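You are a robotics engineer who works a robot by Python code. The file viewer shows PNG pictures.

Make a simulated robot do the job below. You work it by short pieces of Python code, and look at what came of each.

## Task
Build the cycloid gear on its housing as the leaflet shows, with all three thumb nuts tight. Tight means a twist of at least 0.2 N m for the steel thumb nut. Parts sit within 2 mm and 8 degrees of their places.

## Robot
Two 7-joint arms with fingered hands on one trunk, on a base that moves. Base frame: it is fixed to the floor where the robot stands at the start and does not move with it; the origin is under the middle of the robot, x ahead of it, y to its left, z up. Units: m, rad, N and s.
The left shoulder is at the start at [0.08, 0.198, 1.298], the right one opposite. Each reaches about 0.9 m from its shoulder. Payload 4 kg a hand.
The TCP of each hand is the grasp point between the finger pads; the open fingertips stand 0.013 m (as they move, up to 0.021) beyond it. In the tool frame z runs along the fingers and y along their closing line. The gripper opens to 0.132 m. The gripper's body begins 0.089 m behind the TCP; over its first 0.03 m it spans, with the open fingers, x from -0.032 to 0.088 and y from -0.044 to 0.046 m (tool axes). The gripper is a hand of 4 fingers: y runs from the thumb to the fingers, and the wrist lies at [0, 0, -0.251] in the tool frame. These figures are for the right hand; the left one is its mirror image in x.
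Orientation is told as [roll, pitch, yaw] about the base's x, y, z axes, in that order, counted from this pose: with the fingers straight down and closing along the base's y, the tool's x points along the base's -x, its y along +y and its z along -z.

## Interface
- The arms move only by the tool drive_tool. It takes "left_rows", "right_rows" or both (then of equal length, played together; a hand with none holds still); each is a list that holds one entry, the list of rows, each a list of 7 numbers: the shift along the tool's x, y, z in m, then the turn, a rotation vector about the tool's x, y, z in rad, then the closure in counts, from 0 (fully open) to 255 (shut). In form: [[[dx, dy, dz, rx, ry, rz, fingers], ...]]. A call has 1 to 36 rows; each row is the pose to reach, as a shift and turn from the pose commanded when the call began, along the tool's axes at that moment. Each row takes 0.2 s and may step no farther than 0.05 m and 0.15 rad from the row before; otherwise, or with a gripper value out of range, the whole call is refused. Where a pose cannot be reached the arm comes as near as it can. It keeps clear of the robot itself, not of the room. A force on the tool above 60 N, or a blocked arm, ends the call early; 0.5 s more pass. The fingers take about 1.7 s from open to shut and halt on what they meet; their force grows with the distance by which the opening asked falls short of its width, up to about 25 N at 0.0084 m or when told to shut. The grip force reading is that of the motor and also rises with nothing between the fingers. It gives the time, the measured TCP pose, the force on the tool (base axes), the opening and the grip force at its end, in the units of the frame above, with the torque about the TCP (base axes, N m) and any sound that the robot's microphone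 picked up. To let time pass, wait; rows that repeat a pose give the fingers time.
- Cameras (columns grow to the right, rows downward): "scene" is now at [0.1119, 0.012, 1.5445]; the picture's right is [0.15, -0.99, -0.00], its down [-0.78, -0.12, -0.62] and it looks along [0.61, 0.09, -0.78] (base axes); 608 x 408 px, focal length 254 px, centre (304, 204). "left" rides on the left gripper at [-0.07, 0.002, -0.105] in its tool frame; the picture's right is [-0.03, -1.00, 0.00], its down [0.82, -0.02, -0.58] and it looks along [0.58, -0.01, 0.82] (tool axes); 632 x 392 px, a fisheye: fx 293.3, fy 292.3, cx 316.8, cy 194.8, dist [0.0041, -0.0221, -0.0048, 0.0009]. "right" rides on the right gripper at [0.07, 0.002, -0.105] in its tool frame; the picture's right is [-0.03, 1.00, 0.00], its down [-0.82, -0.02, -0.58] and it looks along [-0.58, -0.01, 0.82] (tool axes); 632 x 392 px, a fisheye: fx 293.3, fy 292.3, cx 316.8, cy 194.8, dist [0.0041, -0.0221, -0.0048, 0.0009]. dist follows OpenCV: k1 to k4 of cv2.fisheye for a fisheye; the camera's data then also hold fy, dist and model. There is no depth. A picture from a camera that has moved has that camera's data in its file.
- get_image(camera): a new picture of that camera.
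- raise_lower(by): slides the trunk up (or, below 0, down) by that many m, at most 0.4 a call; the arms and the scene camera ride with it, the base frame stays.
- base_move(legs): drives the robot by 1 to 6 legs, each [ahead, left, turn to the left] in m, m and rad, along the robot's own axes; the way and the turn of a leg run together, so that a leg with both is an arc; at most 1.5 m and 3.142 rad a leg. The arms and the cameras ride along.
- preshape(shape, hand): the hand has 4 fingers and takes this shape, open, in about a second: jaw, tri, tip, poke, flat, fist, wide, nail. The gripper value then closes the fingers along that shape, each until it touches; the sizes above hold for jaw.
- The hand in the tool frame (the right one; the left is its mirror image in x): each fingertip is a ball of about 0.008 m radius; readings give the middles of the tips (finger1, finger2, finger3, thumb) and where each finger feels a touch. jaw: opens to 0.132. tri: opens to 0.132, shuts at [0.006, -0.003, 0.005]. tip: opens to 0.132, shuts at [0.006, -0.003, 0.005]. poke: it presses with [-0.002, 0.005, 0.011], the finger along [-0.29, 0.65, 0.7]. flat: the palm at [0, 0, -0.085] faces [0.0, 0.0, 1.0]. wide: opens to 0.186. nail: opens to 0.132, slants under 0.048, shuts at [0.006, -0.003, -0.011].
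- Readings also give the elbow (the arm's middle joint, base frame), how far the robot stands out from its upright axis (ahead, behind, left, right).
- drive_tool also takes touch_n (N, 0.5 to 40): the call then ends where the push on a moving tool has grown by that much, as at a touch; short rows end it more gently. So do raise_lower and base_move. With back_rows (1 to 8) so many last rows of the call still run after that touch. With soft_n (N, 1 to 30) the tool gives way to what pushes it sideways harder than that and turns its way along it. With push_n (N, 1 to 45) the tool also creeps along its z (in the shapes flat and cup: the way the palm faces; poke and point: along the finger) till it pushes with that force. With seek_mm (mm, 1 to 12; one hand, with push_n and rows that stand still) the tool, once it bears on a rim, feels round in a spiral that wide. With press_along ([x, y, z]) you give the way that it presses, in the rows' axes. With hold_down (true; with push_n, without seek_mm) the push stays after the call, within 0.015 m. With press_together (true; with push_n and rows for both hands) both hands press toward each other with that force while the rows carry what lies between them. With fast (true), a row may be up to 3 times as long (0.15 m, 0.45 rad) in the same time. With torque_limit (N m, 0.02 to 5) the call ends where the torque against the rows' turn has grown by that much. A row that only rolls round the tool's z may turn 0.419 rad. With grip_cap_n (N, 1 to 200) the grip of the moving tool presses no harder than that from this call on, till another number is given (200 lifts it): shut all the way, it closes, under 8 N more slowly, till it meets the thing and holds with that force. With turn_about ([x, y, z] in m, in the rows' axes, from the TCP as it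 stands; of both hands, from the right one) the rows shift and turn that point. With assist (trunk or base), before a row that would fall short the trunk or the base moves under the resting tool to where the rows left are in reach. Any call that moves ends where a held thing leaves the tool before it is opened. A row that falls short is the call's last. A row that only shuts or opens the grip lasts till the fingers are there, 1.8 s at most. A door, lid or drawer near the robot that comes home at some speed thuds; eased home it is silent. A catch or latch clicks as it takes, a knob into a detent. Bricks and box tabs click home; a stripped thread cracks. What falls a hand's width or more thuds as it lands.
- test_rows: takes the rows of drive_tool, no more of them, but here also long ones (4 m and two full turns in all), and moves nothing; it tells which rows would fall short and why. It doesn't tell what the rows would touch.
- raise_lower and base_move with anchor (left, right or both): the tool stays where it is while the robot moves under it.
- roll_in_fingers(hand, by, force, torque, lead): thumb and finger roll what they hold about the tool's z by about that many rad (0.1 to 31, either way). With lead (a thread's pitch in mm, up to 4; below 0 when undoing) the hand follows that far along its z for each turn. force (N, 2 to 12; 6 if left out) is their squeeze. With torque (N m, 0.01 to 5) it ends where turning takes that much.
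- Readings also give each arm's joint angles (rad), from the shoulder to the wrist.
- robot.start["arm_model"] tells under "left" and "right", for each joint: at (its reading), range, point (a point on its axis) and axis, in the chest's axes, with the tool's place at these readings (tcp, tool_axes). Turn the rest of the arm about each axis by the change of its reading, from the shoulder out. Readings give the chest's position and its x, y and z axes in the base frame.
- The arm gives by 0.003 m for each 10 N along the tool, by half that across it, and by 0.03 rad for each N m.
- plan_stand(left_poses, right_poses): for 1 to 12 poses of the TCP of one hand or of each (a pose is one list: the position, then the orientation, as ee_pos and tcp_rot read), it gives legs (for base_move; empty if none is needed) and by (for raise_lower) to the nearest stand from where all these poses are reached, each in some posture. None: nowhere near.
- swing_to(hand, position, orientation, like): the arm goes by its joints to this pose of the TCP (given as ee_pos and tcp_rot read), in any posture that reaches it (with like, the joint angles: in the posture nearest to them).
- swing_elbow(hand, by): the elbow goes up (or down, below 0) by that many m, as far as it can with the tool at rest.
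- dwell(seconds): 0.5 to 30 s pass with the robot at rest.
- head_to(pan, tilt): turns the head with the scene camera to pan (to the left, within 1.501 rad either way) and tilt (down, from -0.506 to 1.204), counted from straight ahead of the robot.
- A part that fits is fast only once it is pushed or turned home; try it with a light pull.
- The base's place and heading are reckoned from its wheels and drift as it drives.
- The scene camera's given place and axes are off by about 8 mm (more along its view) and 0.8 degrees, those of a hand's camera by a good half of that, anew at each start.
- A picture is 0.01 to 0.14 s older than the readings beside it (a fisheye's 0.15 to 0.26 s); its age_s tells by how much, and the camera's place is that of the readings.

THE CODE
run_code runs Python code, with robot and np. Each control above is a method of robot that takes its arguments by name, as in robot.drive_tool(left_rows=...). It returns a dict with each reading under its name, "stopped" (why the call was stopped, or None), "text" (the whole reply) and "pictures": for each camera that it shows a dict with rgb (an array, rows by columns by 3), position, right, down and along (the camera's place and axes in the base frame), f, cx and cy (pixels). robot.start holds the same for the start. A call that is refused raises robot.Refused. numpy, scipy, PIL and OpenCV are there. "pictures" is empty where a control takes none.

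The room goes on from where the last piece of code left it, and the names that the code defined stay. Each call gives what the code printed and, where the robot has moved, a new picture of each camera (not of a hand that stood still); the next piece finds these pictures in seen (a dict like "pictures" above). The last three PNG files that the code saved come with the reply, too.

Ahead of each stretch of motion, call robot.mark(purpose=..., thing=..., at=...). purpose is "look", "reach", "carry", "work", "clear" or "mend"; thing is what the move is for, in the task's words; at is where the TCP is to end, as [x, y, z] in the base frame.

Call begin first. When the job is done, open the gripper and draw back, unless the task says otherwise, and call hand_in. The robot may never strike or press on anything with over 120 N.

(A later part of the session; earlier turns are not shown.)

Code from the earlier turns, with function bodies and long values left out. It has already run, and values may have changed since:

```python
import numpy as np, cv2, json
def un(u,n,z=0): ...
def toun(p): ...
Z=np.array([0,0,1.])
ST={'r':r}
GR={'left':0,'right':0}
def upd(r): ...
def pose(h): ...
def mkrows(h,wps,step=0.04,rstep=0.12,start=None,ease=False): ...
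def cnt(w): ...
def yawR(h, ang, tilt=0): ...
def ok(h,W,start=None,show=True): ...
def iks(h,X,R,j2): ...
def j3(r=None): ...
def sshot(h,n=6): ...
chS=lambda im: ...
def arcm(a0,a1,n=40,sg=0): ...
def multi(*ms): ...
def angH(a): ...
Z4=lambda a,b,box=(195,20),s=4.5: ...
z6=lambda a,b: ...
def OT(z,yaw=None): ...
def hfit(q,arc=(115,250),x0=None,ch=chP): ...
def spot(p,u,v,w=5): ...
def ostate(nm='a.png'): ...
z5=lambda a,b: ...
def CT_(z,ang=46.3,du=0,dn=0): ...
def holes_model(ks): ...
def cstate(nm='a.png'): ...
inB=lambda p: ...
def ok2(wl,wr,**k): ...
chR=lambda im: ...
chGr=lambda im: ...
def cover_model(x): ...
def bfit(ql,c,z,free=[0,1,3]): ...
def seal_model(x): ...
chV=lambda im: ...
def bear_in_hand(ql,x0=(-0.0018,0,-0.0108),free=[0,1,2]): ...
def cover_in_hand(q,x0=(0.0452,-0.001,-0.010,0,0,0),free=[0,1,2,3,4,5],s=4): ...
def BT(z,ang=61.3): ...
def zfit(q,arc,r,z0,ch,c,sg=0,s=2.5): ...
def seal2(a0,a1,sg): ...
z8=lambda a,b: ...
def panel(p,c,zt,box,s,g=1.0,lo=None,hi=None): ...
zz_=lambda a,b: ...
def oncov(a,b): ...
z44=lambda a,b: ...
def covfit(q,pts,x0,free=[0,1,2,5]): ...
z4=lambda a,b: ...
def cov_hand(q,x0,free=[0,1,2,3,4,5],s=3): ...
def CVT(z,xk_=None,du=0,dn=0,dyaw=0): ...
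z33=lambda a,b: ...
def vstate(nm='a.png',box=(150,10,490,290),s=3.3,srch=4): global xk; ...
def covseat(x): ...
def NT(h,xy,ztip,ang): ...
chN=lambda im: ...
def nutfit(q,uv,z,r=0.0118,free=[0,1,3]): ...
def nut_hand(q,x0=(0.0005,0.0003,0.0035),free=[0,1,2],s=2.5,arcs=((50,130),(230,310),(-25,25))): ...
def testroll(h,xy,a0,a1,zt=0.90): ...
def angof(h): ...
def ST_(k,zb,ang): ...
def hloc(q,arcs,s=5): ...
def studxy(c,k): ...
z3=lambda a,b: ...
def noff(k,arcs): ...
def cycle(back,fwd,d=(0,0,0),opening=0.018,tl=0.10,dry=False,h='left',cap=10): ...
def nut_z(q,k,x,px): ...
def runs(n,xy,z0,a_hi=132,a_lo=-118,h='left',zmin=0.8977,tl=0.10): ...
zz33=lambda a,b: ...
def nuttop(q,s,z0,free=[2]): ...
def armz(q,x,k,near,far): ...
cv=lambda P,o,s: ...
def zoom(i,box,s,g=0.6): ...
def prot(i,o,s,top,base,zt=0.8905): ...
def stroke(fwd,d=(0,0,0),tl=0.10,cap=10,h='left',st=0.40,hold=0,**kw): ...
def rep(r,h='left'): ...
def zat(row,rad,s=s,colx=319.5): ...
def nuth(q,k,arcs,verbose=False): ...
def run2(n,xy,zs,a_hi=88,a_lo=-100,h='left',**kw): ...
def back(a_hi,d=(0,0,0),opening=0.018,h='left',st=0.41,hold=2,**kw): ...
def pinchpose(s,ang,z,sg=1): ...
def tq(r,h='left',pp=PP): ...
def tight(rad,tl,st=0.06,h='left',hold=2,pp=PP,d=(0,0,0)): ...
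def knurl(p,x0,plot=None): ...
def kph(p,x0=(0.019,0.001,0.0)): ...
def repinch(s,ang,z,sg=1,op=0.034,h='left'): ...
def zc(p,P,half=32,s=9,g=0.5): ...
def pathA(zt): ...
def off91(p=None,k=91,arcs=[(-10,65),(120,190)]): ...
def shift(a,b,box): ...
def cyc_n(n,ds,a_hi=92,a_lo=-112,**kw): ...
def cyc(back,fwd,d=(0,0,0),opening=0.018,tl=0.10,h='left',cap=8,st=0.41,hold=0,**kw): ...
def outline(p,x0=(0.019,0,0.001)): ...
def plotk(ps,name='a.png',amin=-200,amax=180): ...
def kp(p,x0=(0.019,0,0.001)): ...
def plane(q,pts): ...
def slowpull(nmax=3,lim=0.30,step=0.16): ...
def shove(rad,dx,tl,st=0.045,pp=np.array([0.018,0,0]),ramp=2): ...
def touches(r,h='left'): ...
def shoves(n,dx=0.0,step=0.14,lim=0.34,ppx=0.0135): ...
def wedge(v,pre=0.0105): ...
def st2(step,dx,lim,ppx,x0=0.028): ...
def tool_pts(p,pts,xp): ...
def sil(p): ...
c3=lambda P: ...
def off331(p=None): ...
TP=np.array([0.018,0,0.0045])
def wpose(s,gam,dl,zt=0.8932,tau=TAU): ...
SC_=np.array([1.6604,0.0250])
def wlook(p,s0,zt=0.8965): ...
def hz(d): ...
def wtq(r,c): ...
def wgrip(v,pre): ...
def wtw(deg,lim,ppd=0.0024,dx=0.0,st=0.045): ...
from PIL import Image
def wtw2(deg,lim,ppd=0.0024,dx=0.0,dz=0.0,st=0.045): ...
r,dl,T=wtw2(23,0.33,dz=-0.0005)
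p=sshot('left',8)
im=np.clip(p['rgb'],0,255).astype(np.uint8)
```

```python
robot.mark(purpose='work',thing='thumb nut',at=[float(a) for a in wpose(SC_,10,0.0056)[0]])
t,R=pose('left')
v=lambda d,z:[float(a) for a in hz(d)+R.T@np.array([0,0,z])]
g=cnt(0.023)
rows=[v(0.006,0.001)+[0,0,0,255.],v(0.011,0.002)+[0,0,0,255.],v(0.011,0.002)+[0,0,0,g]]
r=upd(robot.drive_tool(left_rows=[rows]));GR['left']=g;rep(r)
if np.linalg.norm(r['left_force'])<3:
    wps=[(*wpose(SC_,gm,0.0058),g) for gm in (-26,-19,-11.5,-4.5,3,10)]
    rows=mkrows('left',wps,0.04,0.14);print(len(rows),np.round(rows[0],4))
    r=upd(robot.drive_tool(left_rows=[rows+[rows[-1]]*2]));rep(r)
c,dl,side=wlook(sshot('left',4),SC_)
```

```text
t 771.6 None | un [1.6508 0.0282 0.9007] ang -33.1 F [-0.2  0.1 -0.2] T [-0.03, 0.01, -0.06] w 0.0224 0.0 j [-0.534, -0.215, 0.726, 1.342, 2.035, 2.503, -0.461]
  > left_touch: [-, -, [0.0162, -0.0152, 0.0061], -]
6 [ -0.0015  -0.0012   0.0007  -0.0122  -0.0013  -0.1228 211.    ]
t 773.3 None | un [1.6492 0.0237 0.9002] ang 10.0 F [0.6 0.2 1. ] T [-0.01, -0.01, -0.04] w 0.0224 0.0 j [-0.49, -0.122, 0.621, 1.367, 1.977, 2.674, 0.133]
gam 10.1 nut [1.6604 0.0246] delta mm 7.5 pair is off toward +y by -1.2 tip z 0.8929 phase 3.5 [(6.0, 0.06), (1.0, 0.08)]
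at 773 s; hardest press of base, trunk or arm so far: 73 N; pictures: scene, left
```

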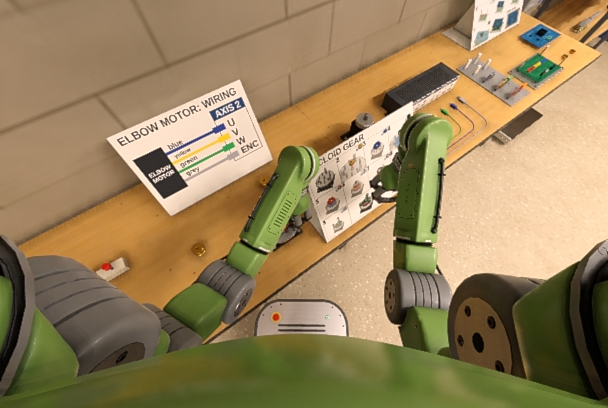

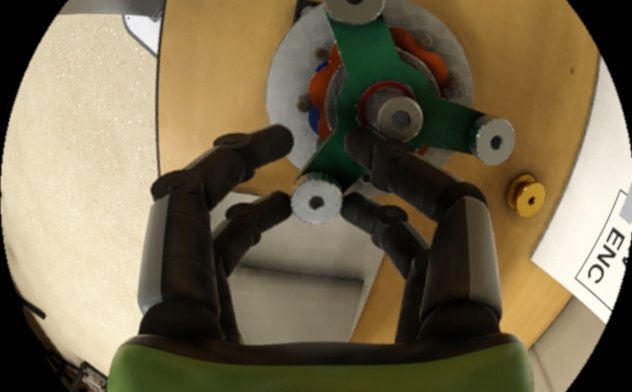

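```python
t,R=pose('left')
v=[float(a) for a in hz(-0.0016)+np.array([0,0.0004,0])]
r=upd(robot.drive_tool(left_rows=[[v+[0,0,0,GR['left']],v+[0,0,0,255.]]],grip_cap_n=8));GR['left']=255.;rep(r)
tp=np.array(r['left_fingertips']);hg=(tp[1,1]-tp[2,1])*500;print('half gap mm',hg.round(1))
c,dl,side=wlook(sshot('left',4),SC_)
if 12<hg<18 and 0.005<dl<0.0105:
    t,R=pose('left')
    rows=[[float(a) for a in hz(-0.0095*f)+R.T@np.array([0,0,-0.0012*f])]+[0,0,0,255.] for f in (.45,.85,1,1)]
    r=upd(robot.drive_tool(left_rows=[rows],grip_cap_n=200));rep(r)
    c,dl,side=wlook(sshot('left',4),SC_);wtq(r,c)
```

```text
t 776.4 None | un [1.6511 0.023  0.8997] ang 9.9 F [6.5 1.5 0. ] T [0.05, 0.02, -0.03] w 0.0035 8.0 j [-0.492, -0.127, 0.627, 1.374, 1.977, 2.674, 0.131]
  > left_touch: [-, [0.0166, 0.0107, 0.0036], [0.017, -0.0112, 0.0039], -]
half gap mm 13.3
gam 9.9 nut [1.6599 0.0246] delta mm 9.7 pair is off toward +y by 0.3 tip z 0.893 phase 13.3 [(2.0, 0.03), (9.5, 0.09)]
t 777.4 None | un [1.6509 0.0227 0.9005] ang 9.6 F [30.7  5.1 -4.2] T [-0.03, -0.12, -0.03] w 0.0034 24.9 j [-0.487, -0.154, 0.634, 1.401, 1.983, 2.669, 0.126]
  > left_touch: [-, [0.0185, 0.0108, 0.0032], [0.0178, -0.0113, 0.0032], -]
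gam 9.6 nut [1.6604 0.0248] delta mm 8.6 pair is off toward +y by -0.1 tip z 0.8932 phase 7.9 [(8.3, 0.08), (7.4, 0.11)]
  torque about the nut -0.015 F tool [31.4  0.   0. ] tips [[-0.0174, 0.0026, 0.0029], [0.0174, 0.012, 0.0031], [0.0174, -0.012, 0.0035], [-0.0174, -0.0029, 0.0039]]
at 777 s; hardest press of base, trunk or arm so far: 73 N; pictures: scene, right, left
```

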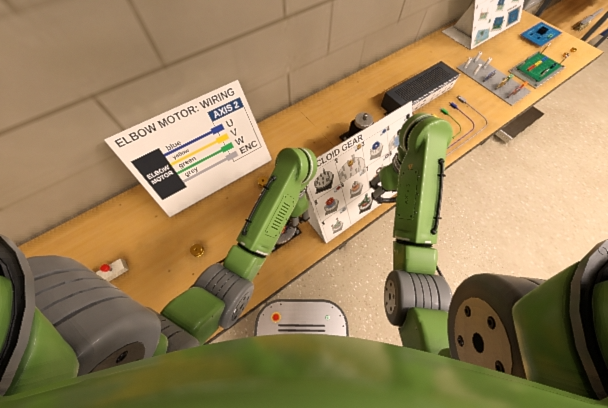

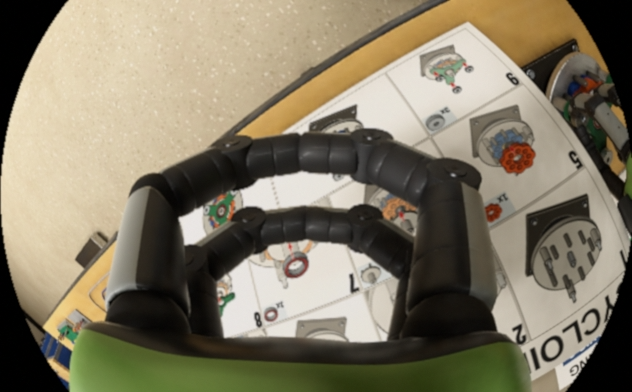

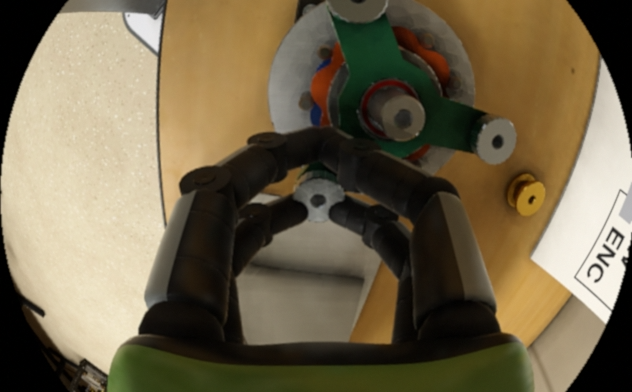

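```python
r,dl,T=wtw2(10,0.30,ppd=0.0022,st=0.03)
```

```text
t 779.2 None | un [1.6484 0.0235 0.901 ] ang 0.1 F [29.6  1.7 -3.1] T [-0.07, -0.11, 0.01] w 0.0033 24.8 j [-0.494, -0.176, 0.667, 1.388, 1.986, 2.641, -0.016]
  > left_touch: [-, [0.0187, 0.0109, 0.0032], [0.0181, -0.0128, 0.0043], -]
gam 0.1 nut [1.6606 0.0244] delta mm 6.0 pair is off toward +y by 0.6 tip z 0.8945 phase 8.5 [(9.2, 0.11), (7.8, 0.07)]
  torque about the nut 0.016 F tool [29.8 -1.7 -0.8] tips [[-0.0174, 0.0026, 0.0029], [0.0174, 0.012, 0.0031], [0.0181, -0.0134, 0.0045], [-0.0174, -0.0029, 0.0039]]
at 779 s; hardest press of base, trunk or arm so far: 73 N; pictures: scene, left
```

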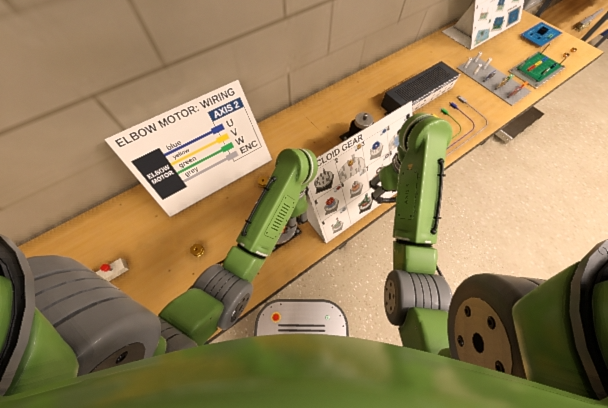

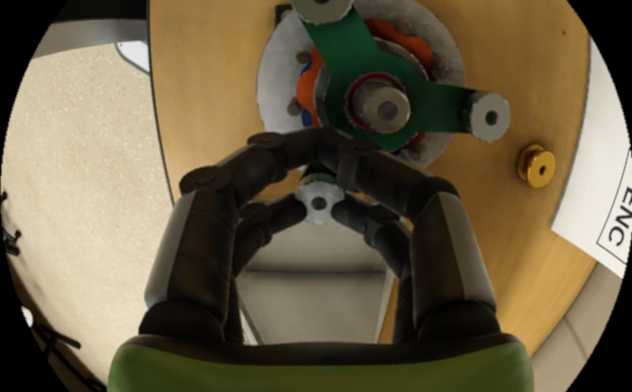

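```python
r,dl,T=wtw2(10,0.32,ppd=0.005,dx=-0.004,st=0.03)
```

```text
t 781.4 None | un [1.6488 0.0261 0.9003] ang -9.6 F [19.7 -1.3  0.4] T [-0.03, -0.11, 0.25] w 0.0033 24.9 j [-0.504, -0.178, 0.681, 1.367, 2.0, 2.599, -0.143]
  > left_touch: [-, [0.0182, 0.0109, 0.0026], [0.0183, -0.0119, 0.0038], -]
gam -9.5 nut [1.6593 0.0249] delta mm 8.0 pair is off toward +y by 0.1 tip z 0.8935 phase 4.5 [(4.1, 0.06), (4.8, 0.08)]
  torque about the nut 0.238 F tool [19.4 -2.  -3. ] tips [[-0.0174, 0.0026, 0.0029], [0.0174, 0.012, 0.0031], [0.0176, -0.0127, 0.0046], [-0.0174, -0.0029, 0.0039]]
at 781 s; hardest press of base, trunk or arm so far: 73 N; pictures: scene, left
```

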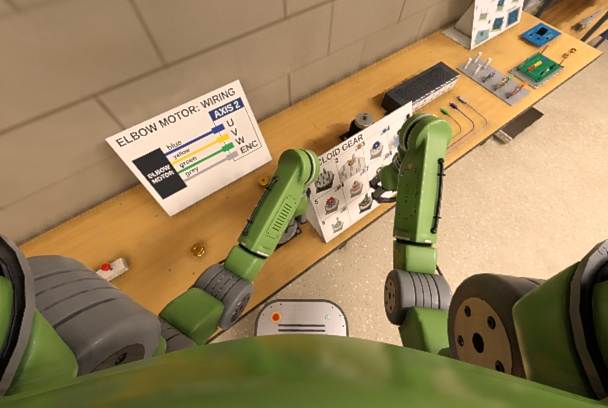

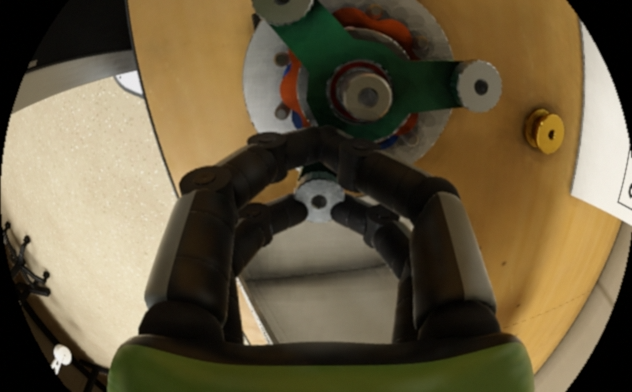

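```python
r,dl,T=wtw2(9,0.34,ppd=0.001,dx=0.001,st=0.03)
```

```text
t 784.1 None | un [1.6506 0.0277 0.9006] ang -19.0 F [23.9 -6.9  0.7] T [-0.07, -0.13, 0.09] w 0.0033 25.1 j [-0.508, -0.194, 0.703, 1.353, 2.016, 2.566, -0.281]
  > left_touch: [-, [0.0172, 0.0096, 0.0031], [0.0181, -0.0123, 0.0038], -]
gam -19.0 nut [1.6598 0.0247] delta mm 8.4 pair is off toward +y by 0.4 tip z 0.8935 phase 3.4 [(5.9, 0.04), (0.8, 0.11)]
  torque about the nut 0.081 F tool [24.5 -1.2 -4. ] tips [[-0.0174, 0.0026, 0.0029], [0.018, 0.0104, 0.0028], [0.0176, -0.0127, 0.0046], [-0.0174, -0.0029, 0.0039]]
at 784 s; hardest press of base, trunk or arm so far: 73 N; pictures: scene, left
```

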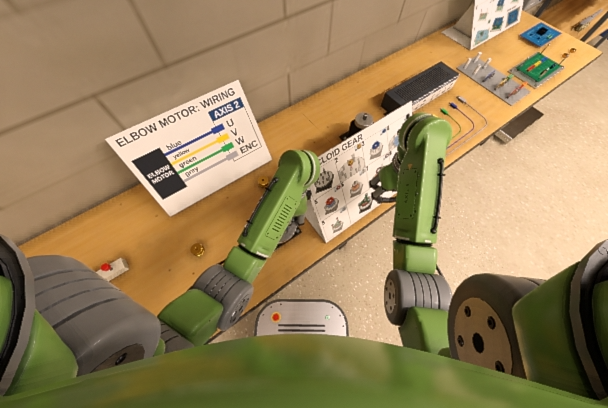

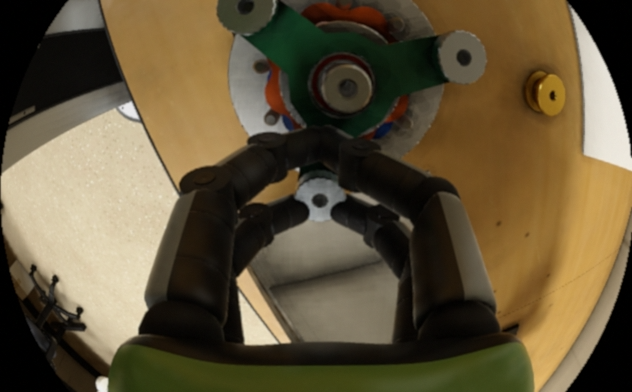

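```python
r,dl,T=wtw2(12,0.33,ppd=0.002,dx=0.0,st=0.03)
```

```text
t 785.8 None | un [1.6544 0.0278 0.9003] ang -31.4 F [ 28.2 -12.9  -3.1] T [-0.05, -0.14, 0.05] w 0.0031 25.5 j [-0.515, -0.213, 0.719, 1.354, 2.054, 2.503, -0.443]
  > left_touch: [-, [0.0168, 0.0076, 0.0029], [0.0182, -0.0108, 0.0033], -]
gam -31.4 nut [1.6615 0.0251] delta mm 10.4 pair is off toward +y by 1.7 tip z 0.8935 phase 2.5 [(14.5, 0.04), (5.4, 0.12)]
  torque about the nut 0.065 F tool [31.  -3.7 -0.8] tips [[-0.0174, 0.0026, 0.0029], [0.0179, 0.0091, 0.0021], [0.0176, -0.0109, 0.0027], [-0.0174, -0.0029, 0.0039]]
at 786 s; hardest press of base, trunk or arm so far: 73 N; pictures: scene, left
```

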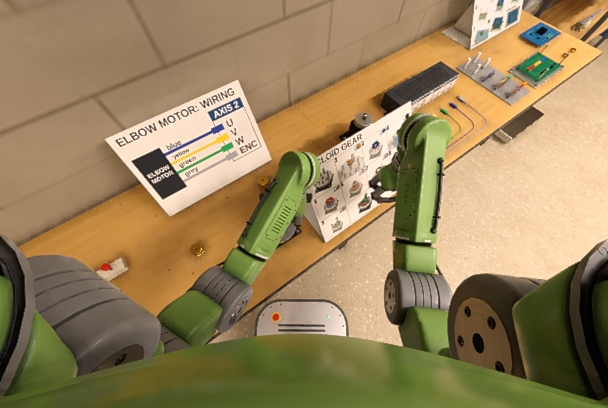

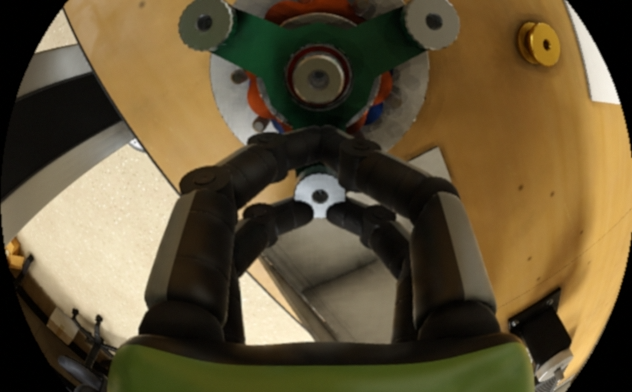

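```python
r,dl,T=wtw2(3,0.26,ppd=0.002,dx=0.0,st=0.015)
```

```text
t 786.8 None | un [1.6547 0.0281 0.9002] ang -34.0 F [ 27.6 -14.3  -5. ] T [-0.09, -0.08, 0.11] w 0.0031 24.9 j [-0.515, -0.215, 0.724, 1.347, 2.059, 2.498, -0.483]
  > left_touch: [-, [0.0171, 0.0078, 0.0044], [0.0171, -0.0099, 0.0031], -]
gam -34.0 nut [1.6609 0.0255] delta mm 11.1 pair is off toward +y by 1.9 tip z 0.8925 phase 6.5 [(7.1, 0.03), (5.9, 0.1)]
  torque about the nut 0.128 F tool [31.2 -3.6  1.1] tips [[-0.0174, 0.0026, 0.0029], [0.0179, 0.0091, 0.0021], [0.0176, -0.0109, 0.0027], [-0.0174, -0.0029, 0.0039]]
at 787 s; hardest press of base, trunk or arm so far: 73 N; pictures: scene
```

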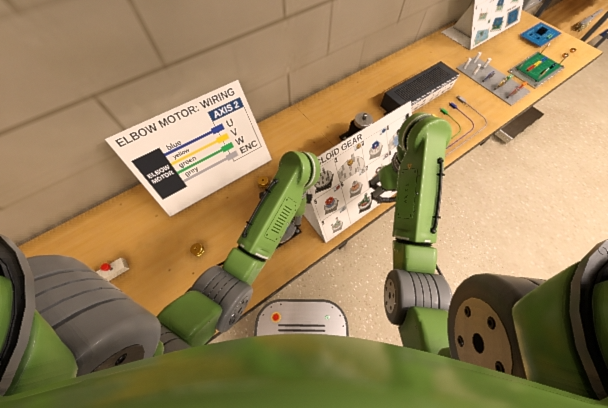

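```python
robot.mark(purpose='work',thing='thumb nut',at=[float(a) for a in wpose(SC_,10,0.004)[0]])
t,R=pose('left')
v=lambda d,z:[float(a) for a in hz(d)+R.T@np.array([0,0,z])]
g=cnt(0.023)
rows=[v(0.005,0.0006)+[0,0,0,255.],v(0.008,0.0012)+[0,0,0,g],v(0.008,0.0012)+[0,0,0,g]]
r=upd(robot.drive_tool(left_rows=[rows]));GR['left']=g;rep(r)
if np.linalg.norm(r['left_force'])<3:
    wps=[(*wpose(SC_,gm,0.0045),g) for gm in (-26.5,-19,-11.5,-4.5,3,10)]
    rows=mkrows('left',wps,0.04,0.145);print(len(rows),np.round(rows[0],4))
    r=upd(robot.drive_tool(left_rows=[rows+[rows[-1]]*2]));rep(r)
c,dl,side=wlook(sshot('left',4),SC_)
```

```text
t 788.4 None | un [1.6517 0.0314 0.8989] ang -34.0 F [-0.4  0.1 -0.2] T [-0.02, 0.0, 0.0] w 0.0216 0.1 j [-0.529, -0.197, 0.721, 1.326, 2.04, 2.501, -0.478]
6 [ -0.002    0.0022  -0.001   -0.0008  -0.0035  -0.129  211.    ]
t 791.1 None | un [1.6471 0.0224 0.8998] ang 10.0 F [ 0.3  0.8 -0.8] T [0.0, 0.01, 0.0] w 0.0217 0.1 j [-0.503, -0.133, 0.627, 1.377, 1.962, 2.674, 0.134]
  > left_touch: [-, -, [0.0161, -0.0129, 0.005], -]
gam 10.0 nut [1.6596 0.0241] delta mm 6.6 pair is off toward +y by -0.1 tip z 0.8926 phase 3.6 [(4.2, 0.07), (3.1, 0.06)]
at 791 s; hardest press of base, trunk or arm so far: 73 N; pictures: scene, left
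```

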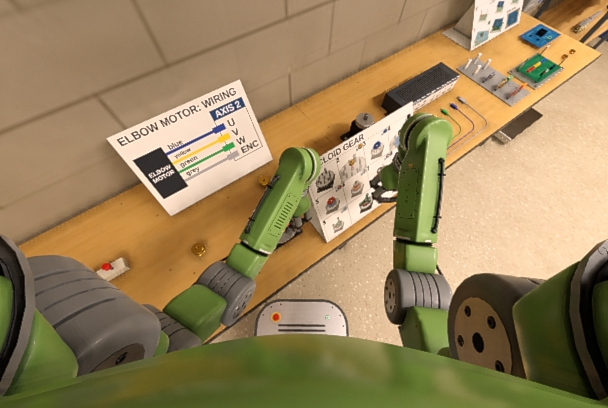

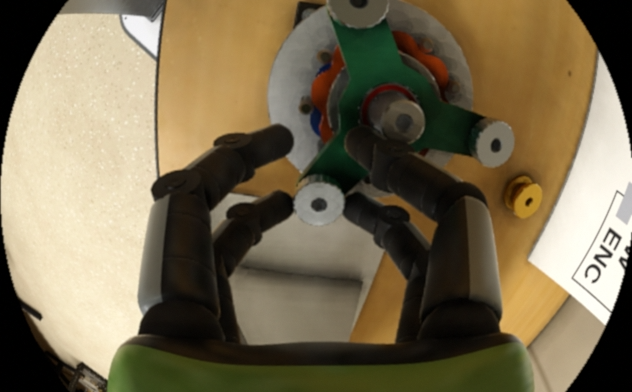

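```python
r=upd(robot.drive_tool(left_rows=[[[0,0,0,0,0,0,255.]]],grip_cap_n=8));GR['left']=255.;rep(r)
tp=np.array(r['left_fingertips']);hg=(tp[1,1]-tp[2,1])*500;print('half gap mm',hg.round(1))
c,dl,side=wlook(sshot('left',4),SC_)
if 12<hg<18 and 0.005<dl<0.0105:
    t,R=pose('left')
    rows=[[float(a) for a in hz(-0.0083*f)+R.T@np.array([0,0,-0.0006*f])]+[0,0,0,255.] for f in (.45,.85,1,1)]
    r=upd(robot.drive_tool(left_rows=[rows],grip_cap_n=200));rep(r)
    c,dl,side=wlook(sshot('left',4),SC_);wtq(r,c)
    if 0.006<dl<0.0105:
        r,dl,T=wtw2(20,0.28,ppd=0.0032,st=0.03)
        print(r['stopped'])
```

```text
t 792.6 None | un [1.6508 0.0214 0.9013] ang 9.7 F [ 6.5  0.4 -0.4] T [-0.01, -0.03, -0.02] w 0.0032 7.8 j [-0.503, -0.134, 0.63, 1.379, 1.962, 2.677, 0.131]
  > left_touch: [-, [0.0172, 0.0087, 0.0049], [0.017, -0.0129, 0.0036], -]
half gap mm 13.1
gam 9.7 nut [1.6635 0.0261] delta mm 4.8 pair is off toward +y by 2.1 tip z 0.8947 phase 8.2 [(11.8, 0.11), (4.6, 0.09)]
at 793 s; hardest press of base, trunk or arm so far: 73 N; pictures: scene, left
```

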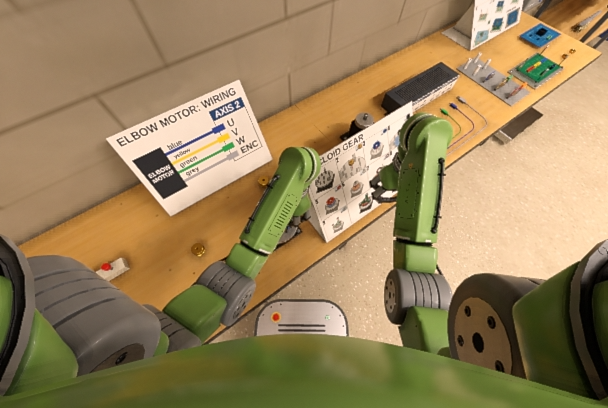

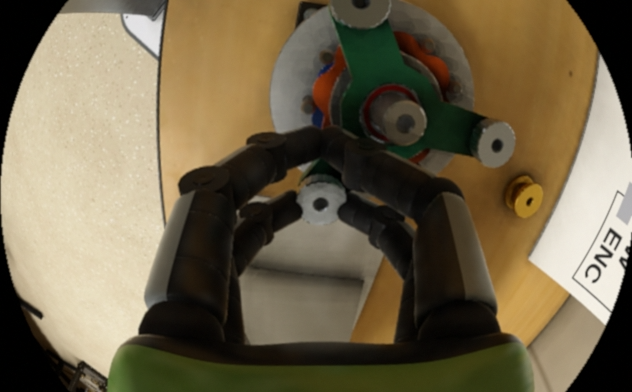

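```python
t,R=pose('left')
rows=[[float(a) for a in hz(-0.0083*f)+R.T@np.array([0,0,-0.0008*f])]+[0,0,0,255.] for f in (.45,.85,1,1)]
r=upd(robot.drive_tool(left_rows=[rows],grip_cap_n=200));rep(r)
c,dl,side=wlook(sshot('left',4),SC_);wtq(r,c)
if 0.006<dl<0.0105:
    r,dl,T=wtw2(20,0.28,ppd=0.0032,st=0.03)
    print(r['stopped'])
```

```text
t 793.5 None | un [1.651  0.0217 0.9011] ang 9.4 F [30.6  2.2 -6.4] T [-0.08, -0.05, -0.11] w 0.0027 25.3 j [-0.497, -0.155, 0.634, 1.407, 1.97, 2.672, 0.127]
  > left_touch: [-, [0.0179, 0.0087, 0.0049], [0.0172, -0.0123, 0.0041], -]
gam 9.4 nut [1.6596 0.0246] delta mm 9.5 pair is off toward +y by 1.1 tip z 0.8945 phase 6.4 [(6.5, 0.11), (6.4, 0.05)]
  torque about the nut -0.041 F tool [31.1  2.8  2.4] tips [[-0.0179, 0.0017, 0.0027], [0.0173, 0.0107, 0.0053], [0.0185, -0.0125, 0.0029], [-0.0188, -0.004, 0.0039]]
t 797.1 None | un [1.6508 0.0246 0.9022] ang -10.0 F [35.6 -7.1 -7.6] T [-0.08, -0.15, 0.06] w 0.0026 24.4 j [-0.511, -0.192, 0.682, 1.388, 1.998, 2.595, -0.145]
  > left_touch: [-, [0.0184, 0.0062, 0.0039], [0.0168, -0.0134, 0.0049], -]
gam -10.0 nut [1.6598 0.0245] delta mm 9.7 pair is off toward +y by 1.7 tip z 0.8953 phase 1.8 [(3.0, 0.06), (0.6, 0.03)]
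  torque about the nut 0.118 F tool [37.   0.8  2.8] tips [[-0.0179, 0.0017, 0.0027], [0.0181, 0.0073, 0.0039], [0.0179, -0.0141, 0.0043], [-0.0188, -0.004, 0.0039]]
None
at 797 s; hardest press of base, trunk or arm so far: 73 N; pictures: scene, left
```

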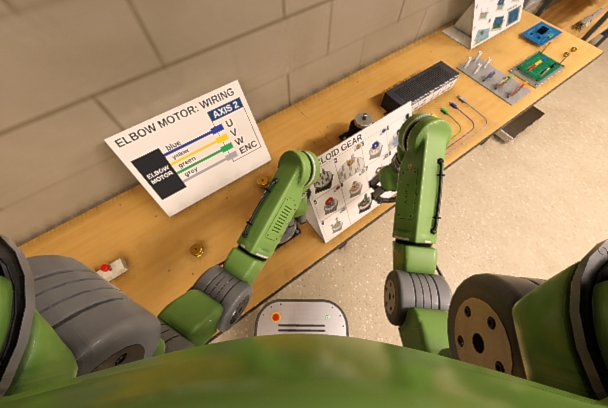

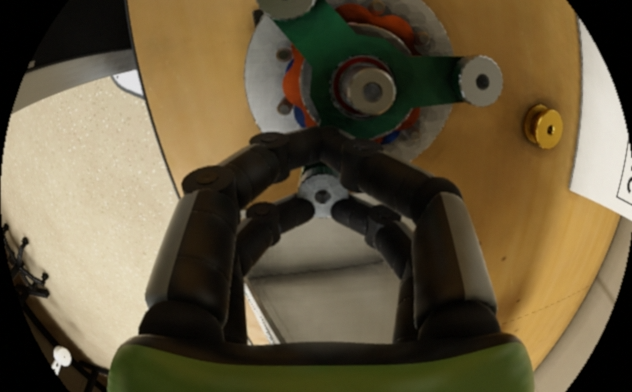

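```python
def lim_for(target,T): return ST['r']['left_ft_torque'][2]+(target-T)
r,dl,T=wtw2(5,lim_for(0.29,T),ppd=0.0032,dx=-0.003,st=0.03);print(r['stopped'])
for k in range(3):
    if r['stopped'] or T>=0.25 or not 0.005<dl<0.0115: break
    r,dl,T=wtw2(6,lim_for(0.29,T),ppd=0.0002,st=0.03);print(r['stopped'])
```

```text
t 797.9 None | un [1.6537 0.0245 0.9024] ang -15.4 F [30.2 -9.4 -6.6] T [-0.11, -0.03, 0.07] w 0.0022 25.0 j [-0.515, -0.188, 0.688, 1.372, 2.012, 2.574, -0.216]
  > left_touch: [-, [0.0155, 0.0062, 0.0038], [0.0181, -0.0125, 0.0041], -]
gam -15.3 nut [1.661  0.0263] delta mm 11.0 pair is off toward +y by 4.0 tip z 0.8951 phase 7.2 [(7.9, 0.05), (6.5, 0.12)]
  torque about the nut 0.191 F tool [32.2  1.   2.5] tips [[-0.0179, 0.0017, 0.0027], [0.0181, 0.0076, 0.0042], [0.0185, -0.0128, 0.0031], [-0.0188, -0.004, 0.0039]]
None
t 798.9 None | un [1.6535 0.0247 0.9003] ang -21.2 F [ 29.8 -14.3  -6.2] T [-0.17, -0.01, -0.03] w 0.0022 25.5 j [-0.52, -0.199, 0.698, 1.368, 2.025, 2.546, -0.297]
  > left_touch: [-, [0.0155, 0.0042, 0.0061], [0.0158, -0.0106, 0.0051], -]
gam -21.2 nut [1.6597 0.0248] delta mm 13.1 pair is off toward +y by 2.4 tip z 0.8938 phase 4.9 [(8.1, 0.05), (1.6, 0.05)]
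  torque about the nut 0.063 F tool [33.4  2.5  1.9] tips [[-0.0179, 0.0017, 0.0027], [0.0179, 0.0056, 0.0031], [0.0181, -0.0114, 0.0033], [-0.0188, -0.004, 0.0039]]
None
at 799 s; hardest press of base, trunk or arm so far: 73 N; pictures: scene, left
```

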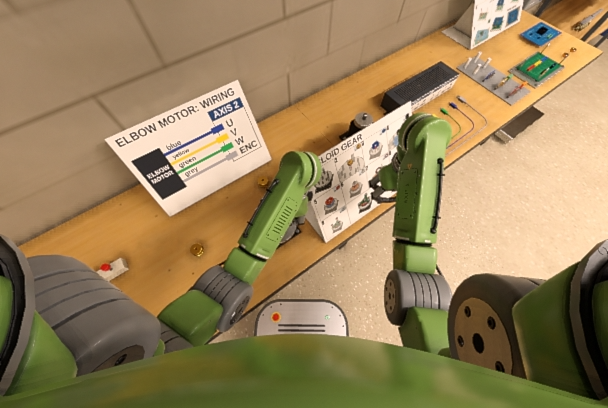

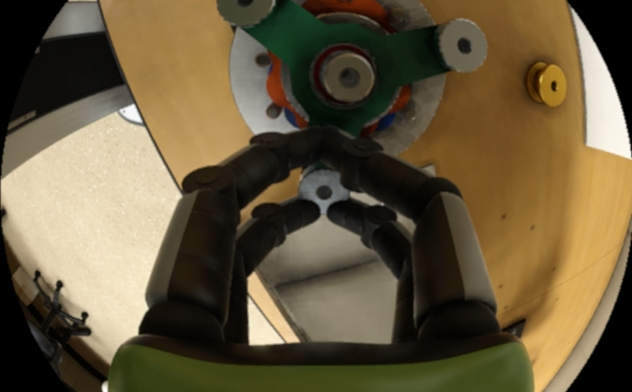

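```python
pc,Rc=wpose(SC_,-21.2,-0.0002);pc=pc+np.array([0,0,-0.001])
g=cnt(0.025)
p1,_=wpose(SC_,-21.2,0.0045);p2,_=wpose(SC_,-21.2,0.0065)
Rend=yawR('left',-21.2,0.0)
wl=[(p1,Rc,255.),(p2,Rc,g),(p2,Rc,g),(p2+un(0,0,0.012),Rc,g),(p2+un(-0.005,0,0.035),Rc,g),(p2+un(-0.03,0,0.062),Rc,cnt(0.04)),(p2+un(-0.065,-0.003,0.082),Rc,cnt(0.06)),(p2+un(-0.10,-0.006,0.092),Rc,cnt(0.085)),(p2+un(-0.125,-0.008,0.096),Rc,cnt(0.11)),(p2+un(-0.135,-0.009,0.097),Rc,0.),(None,None,0.)]
rl=mkrows('left',wl,0.045,0.12,start=(pc,Rc))
pr,Rr=pose('right');print(toun(pr),angof('right'))
n=len(rl)
fr=[0,0,0.02,0.1,0.25,0.45,0.65,0.82,0.94,1,1]
rr=[[float(a) for a in Rr.T@(un(0,-0.05,0)*f)]+[0,0,0,float(round(255*(1-f)))] for f in fr]
print(n,len(rr));print(np.round(rl,4))
print(robot.test_rows(left_rows=[rl],right_rows=[rr])['text'])
```

```text
[ 1.8935 -0.106   0.9853] 58.03262257417933
11 11
[[  0.0045  -0.      -0.0016   0.       0.       0.     255.    ]
 [  0.0065   0.      -0.0019   0.       0.       0.     207.    ]
 [  0.0065   0.      -0.0019   0.       0.       0.     207.    ]
 [  0.0048   0.      -0.0138   0.       0.       0.     207.    ]
 [ -0.003    0.0018  -0.0359   0.       0.       0.     207.    ]
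 [ -0.0298   0.0108  -0.0594   0.       0.       0.     178.    ]
 [ -0.0639   0.0263  -0.0748   0.       0.       0.     139.    ]
 [ -0.0965   0.0418  -0.0804   0.       0.       0.      91.    ]
 [ -0.1194   0.0527  -0.0812   0.       0.       0.      43.    ]
 [ -0.1284   0.0572  -0.0809   0.       0.       0.       0.    ]
 [ -0.1284   0.0572  -0.0809   0.       0.       0.       0.    ]]
every row is in reach
left fingertips at the last pose, as now bent (base frame): [[1.373, -0.597, 0.997], [1.395, -0.624, 0.992], [1.407, -0.613, 0.992], [1.377, -0.592, 0.996]]
right fingertips at the last pose, as now bent (base frame): [[1.642, -0.929, 0.999], [1.671, -0.908, 0.997], [1.676, -0.915, 0.998], [1.646, -0.936, 0.998]]
at 799 s; hardest press of base, trunk or arm so far: 73 N; pictures: scene
```

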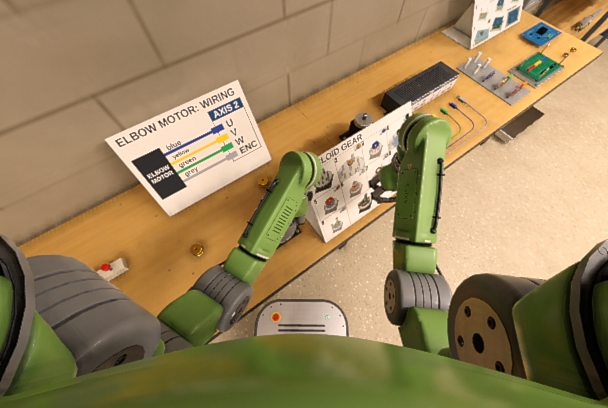

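```python
robot.mark(purpose='clear',thing='thumb nut',at=[float(a) for a in wl[-2][0]])
r=upd(robot.drive_tool(left_rows=[rl],right_rows=[rr]));GR['left']=0.;GR['right']=0.
print(r['text'])
```

```text
time: 801.9
left_ee_pos: [1.3884, -0.6091, 0.9983]
left_tcp_rot: [0.001, -0.139, 2.345]
left_force: [-0.5, -0.1, 1.2]
left_ft_torque: [0.01, 0.0, -0.04]
left_width: 0.1022
left_grip_force: 0.1
left_shape: jaw
left_fingertips: [[-0.0179, 0.0615, 0.0054], [0.0175, 0.0612, 0.006], [0.0181, -0.062, 0.0061], [-0.018, -0.0621, 0.0062]]
left_joint angles: [-0.34, -0.857, 1.236, 1.58, 1.817, 2.752, -0.672]
left_elbow: [1.1231, -0.6951, 1.1649]
right_ee_pos: [1.6588, -0.9207, 0.9852]
right_tcp_rot: [0.005, 0.0, 0.587]
right_force: [-0.5, -0.2, 0.3]
right_ft_torque: [0.01, -0.01, 0.01]
right_width: 0.1014
right_grip_force: 0.1
right_shape: nail
right_fingertips: [[0.0179, 0.0533, 0.006], [-0.018, 0.0529, 0.0045], [-0.0181, -0.0527, 0.0066], [0.0173, -0.054, 0.0061]]
right_joint angles: [0.209, -0.581, 1.121, 1.426, 2.091, 2.587, 0.262]
right_elbow: [1.3792, -1.0179, 1.154]
left joints allow a turn about the tool's z of: [2.443, -3.665]
right joints allow a turn about the tool's z of: [2.967, -0.175]
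trunk travel left (down, up): [-0.801, 0.039]
robot x, y, heading: [1.1799, -0.895, 0.542]
stands out: [0.451, 0.275, 0.31, 0.339]
chest position: [1.1853, -0.8969, 1.4181]
chest axes: [[0.8586, 0.5126, -0.0011], [-0.5126, 0.8586, 0.0002], [0.0011, 0.0004, 1.0]]
head pan, tilt: [0.002, 1.1]
hardest press of base, trunk or arm so far: 73 N
stops so far: 2, the hardest at 62 N
at 802 s; hardest press of base, trunk or arm so far: 73 N; pictures: scene, right, left
```

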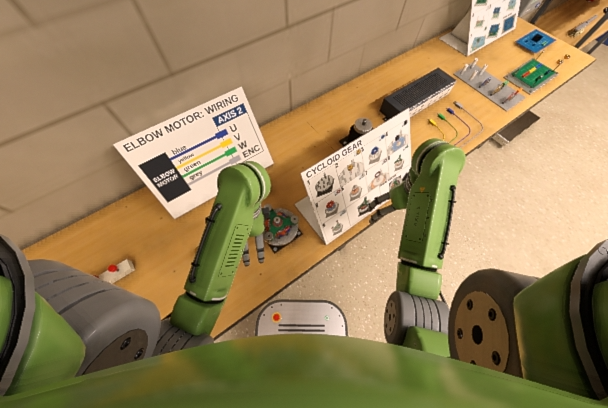

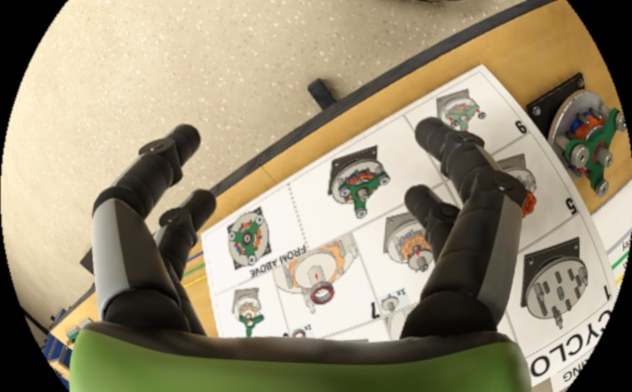

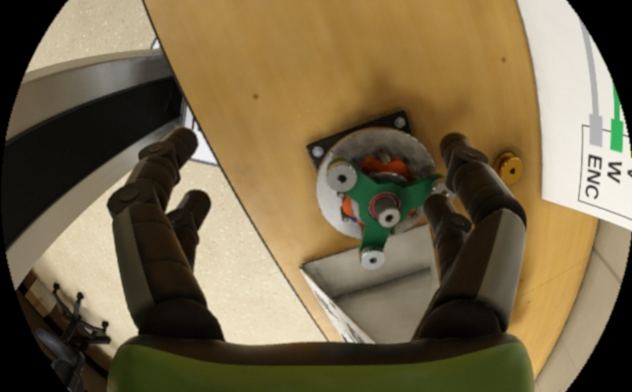

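```python
def avg(cam,n=8): return np.mean([robot.get_image(camera=cam)['pictures'][cam]['rgb'].astype(np.float32) for i in range(n)],0)
L=avg('left');Rr_=avg('right');S=avg('scene')
f=lambda im,g=0.75:(255*(np.clip(im,0,255)/255)**g).astype(np.uint8)
Image.fromarray(f(L[95:295,285:485])).resize((1000,1000),Image.BICUBIC).save('fin_l.png')
a=Image.fromarray(f(Rr_[60:210,502:632])).rotate(180).resize((780,900),Image.BICUBIC)
b=Image.fromarray(f(Rr_[130:290,210:410],1)).rotate(180).resize((1125,900),Image.BICUBIC)
W=Image.new('RGB',(1905,900));W.paste(a,(0,0));W.paste(b,(780,0));W.save('fin_r.png')
Image.fromarray(f(S,0.9)).resize((1520,1020),Image.BICUBIC).save('fin_s.png')
```

```text
at 802 s; hardest press of base, trunk or arm so far: 73 N; pictures: fin_l.png, fin_r.png, fin_s.png
```

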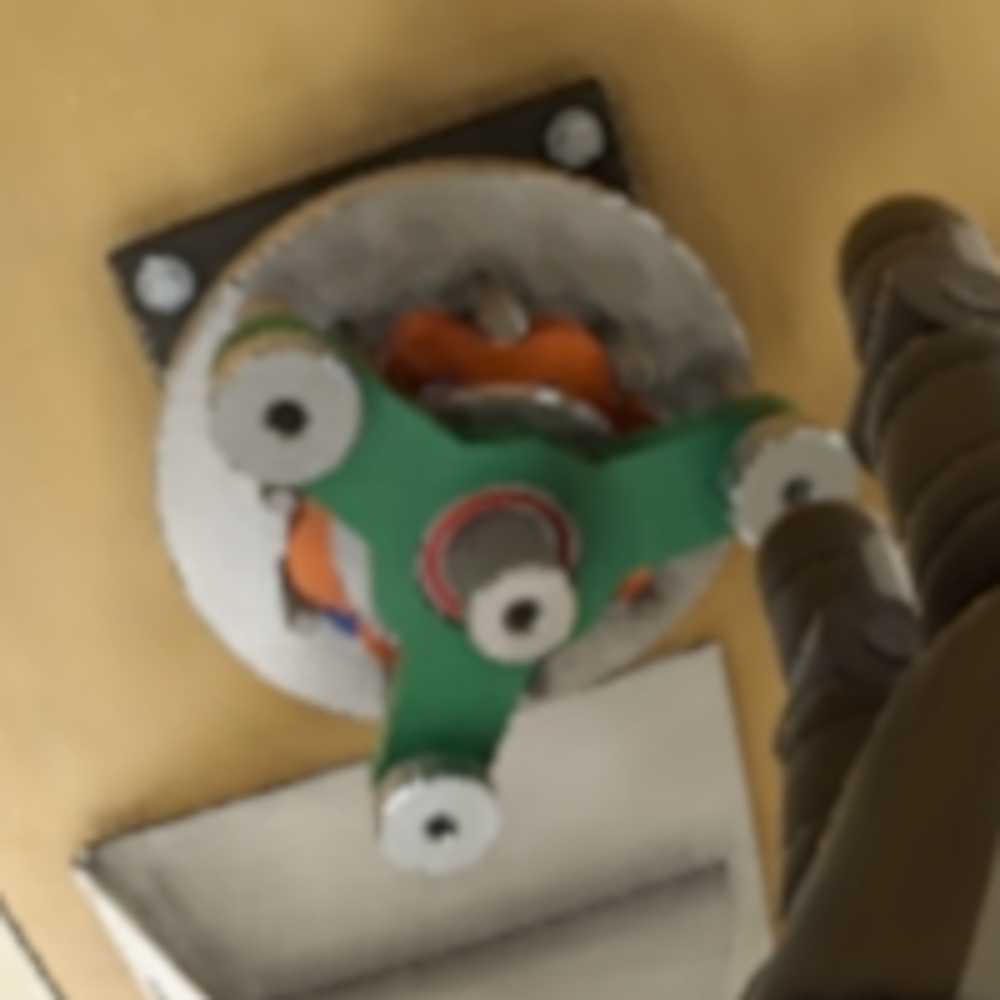

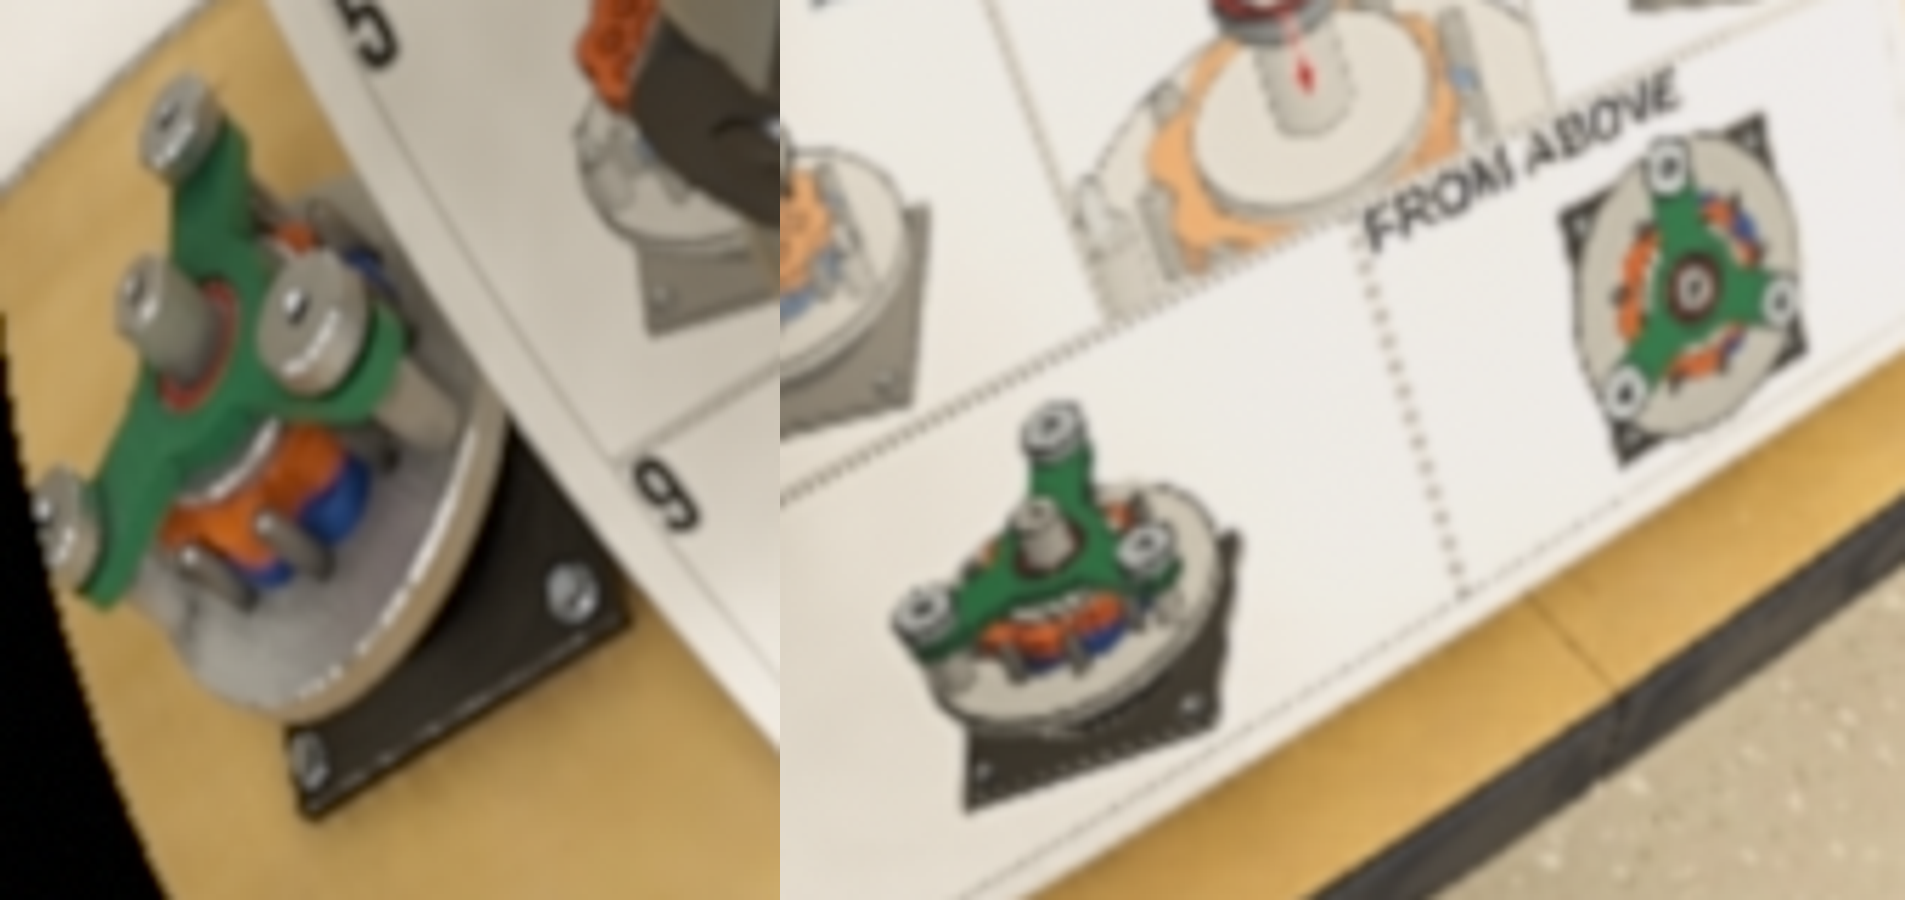

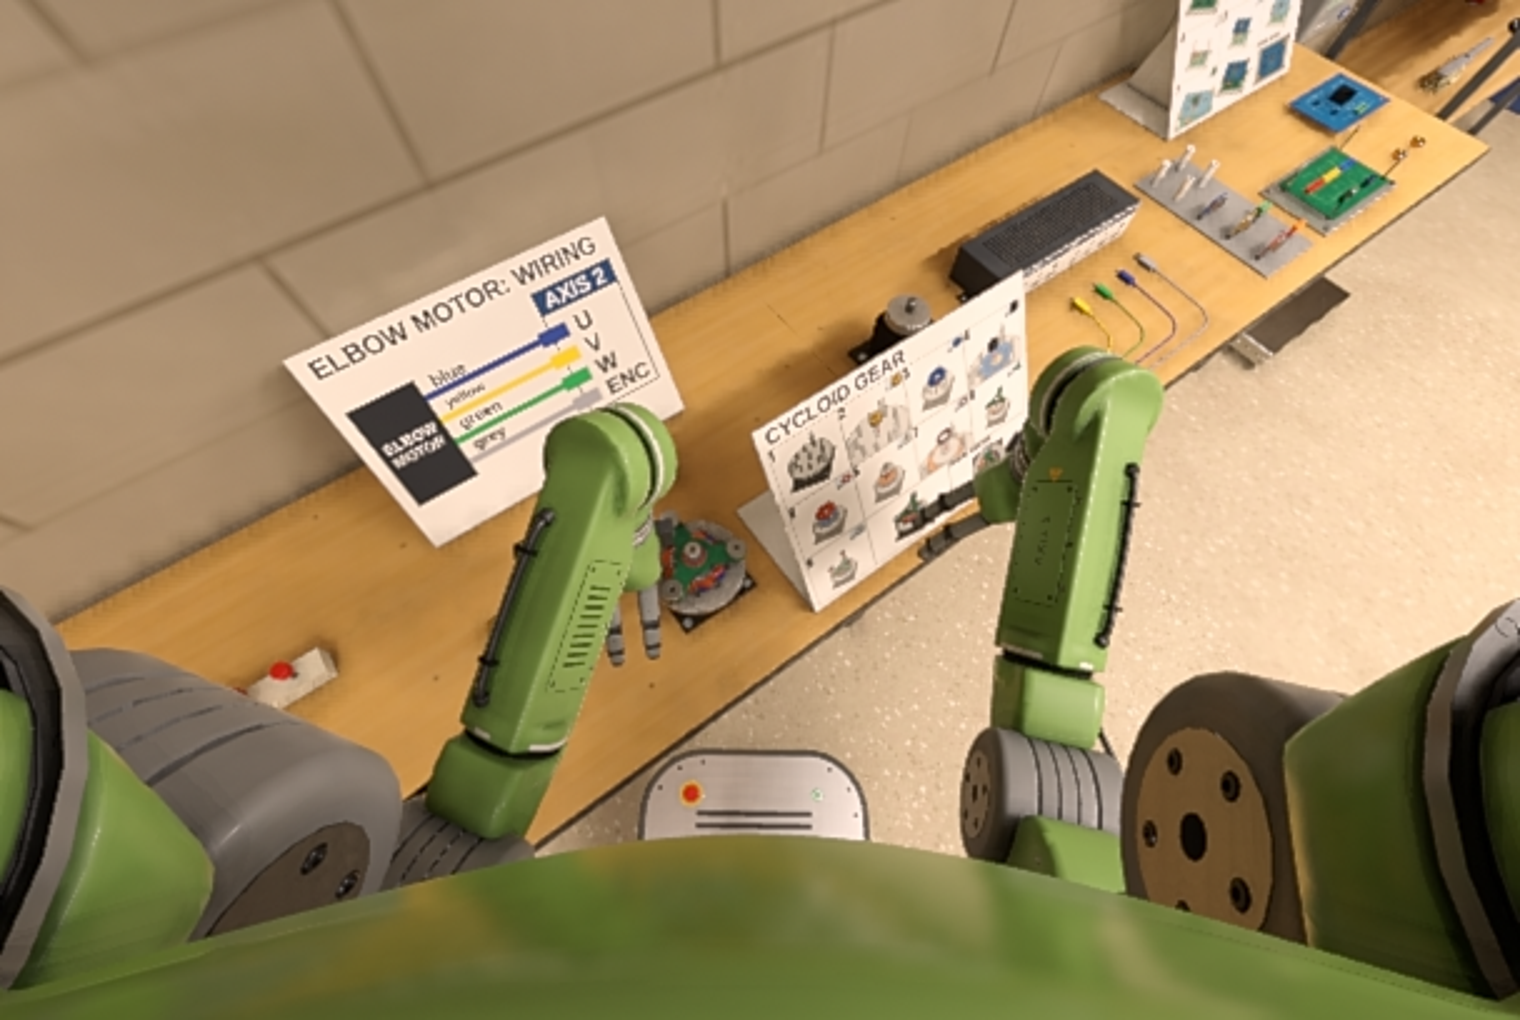

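Request:
hand_in()

```text
Handed in.
```

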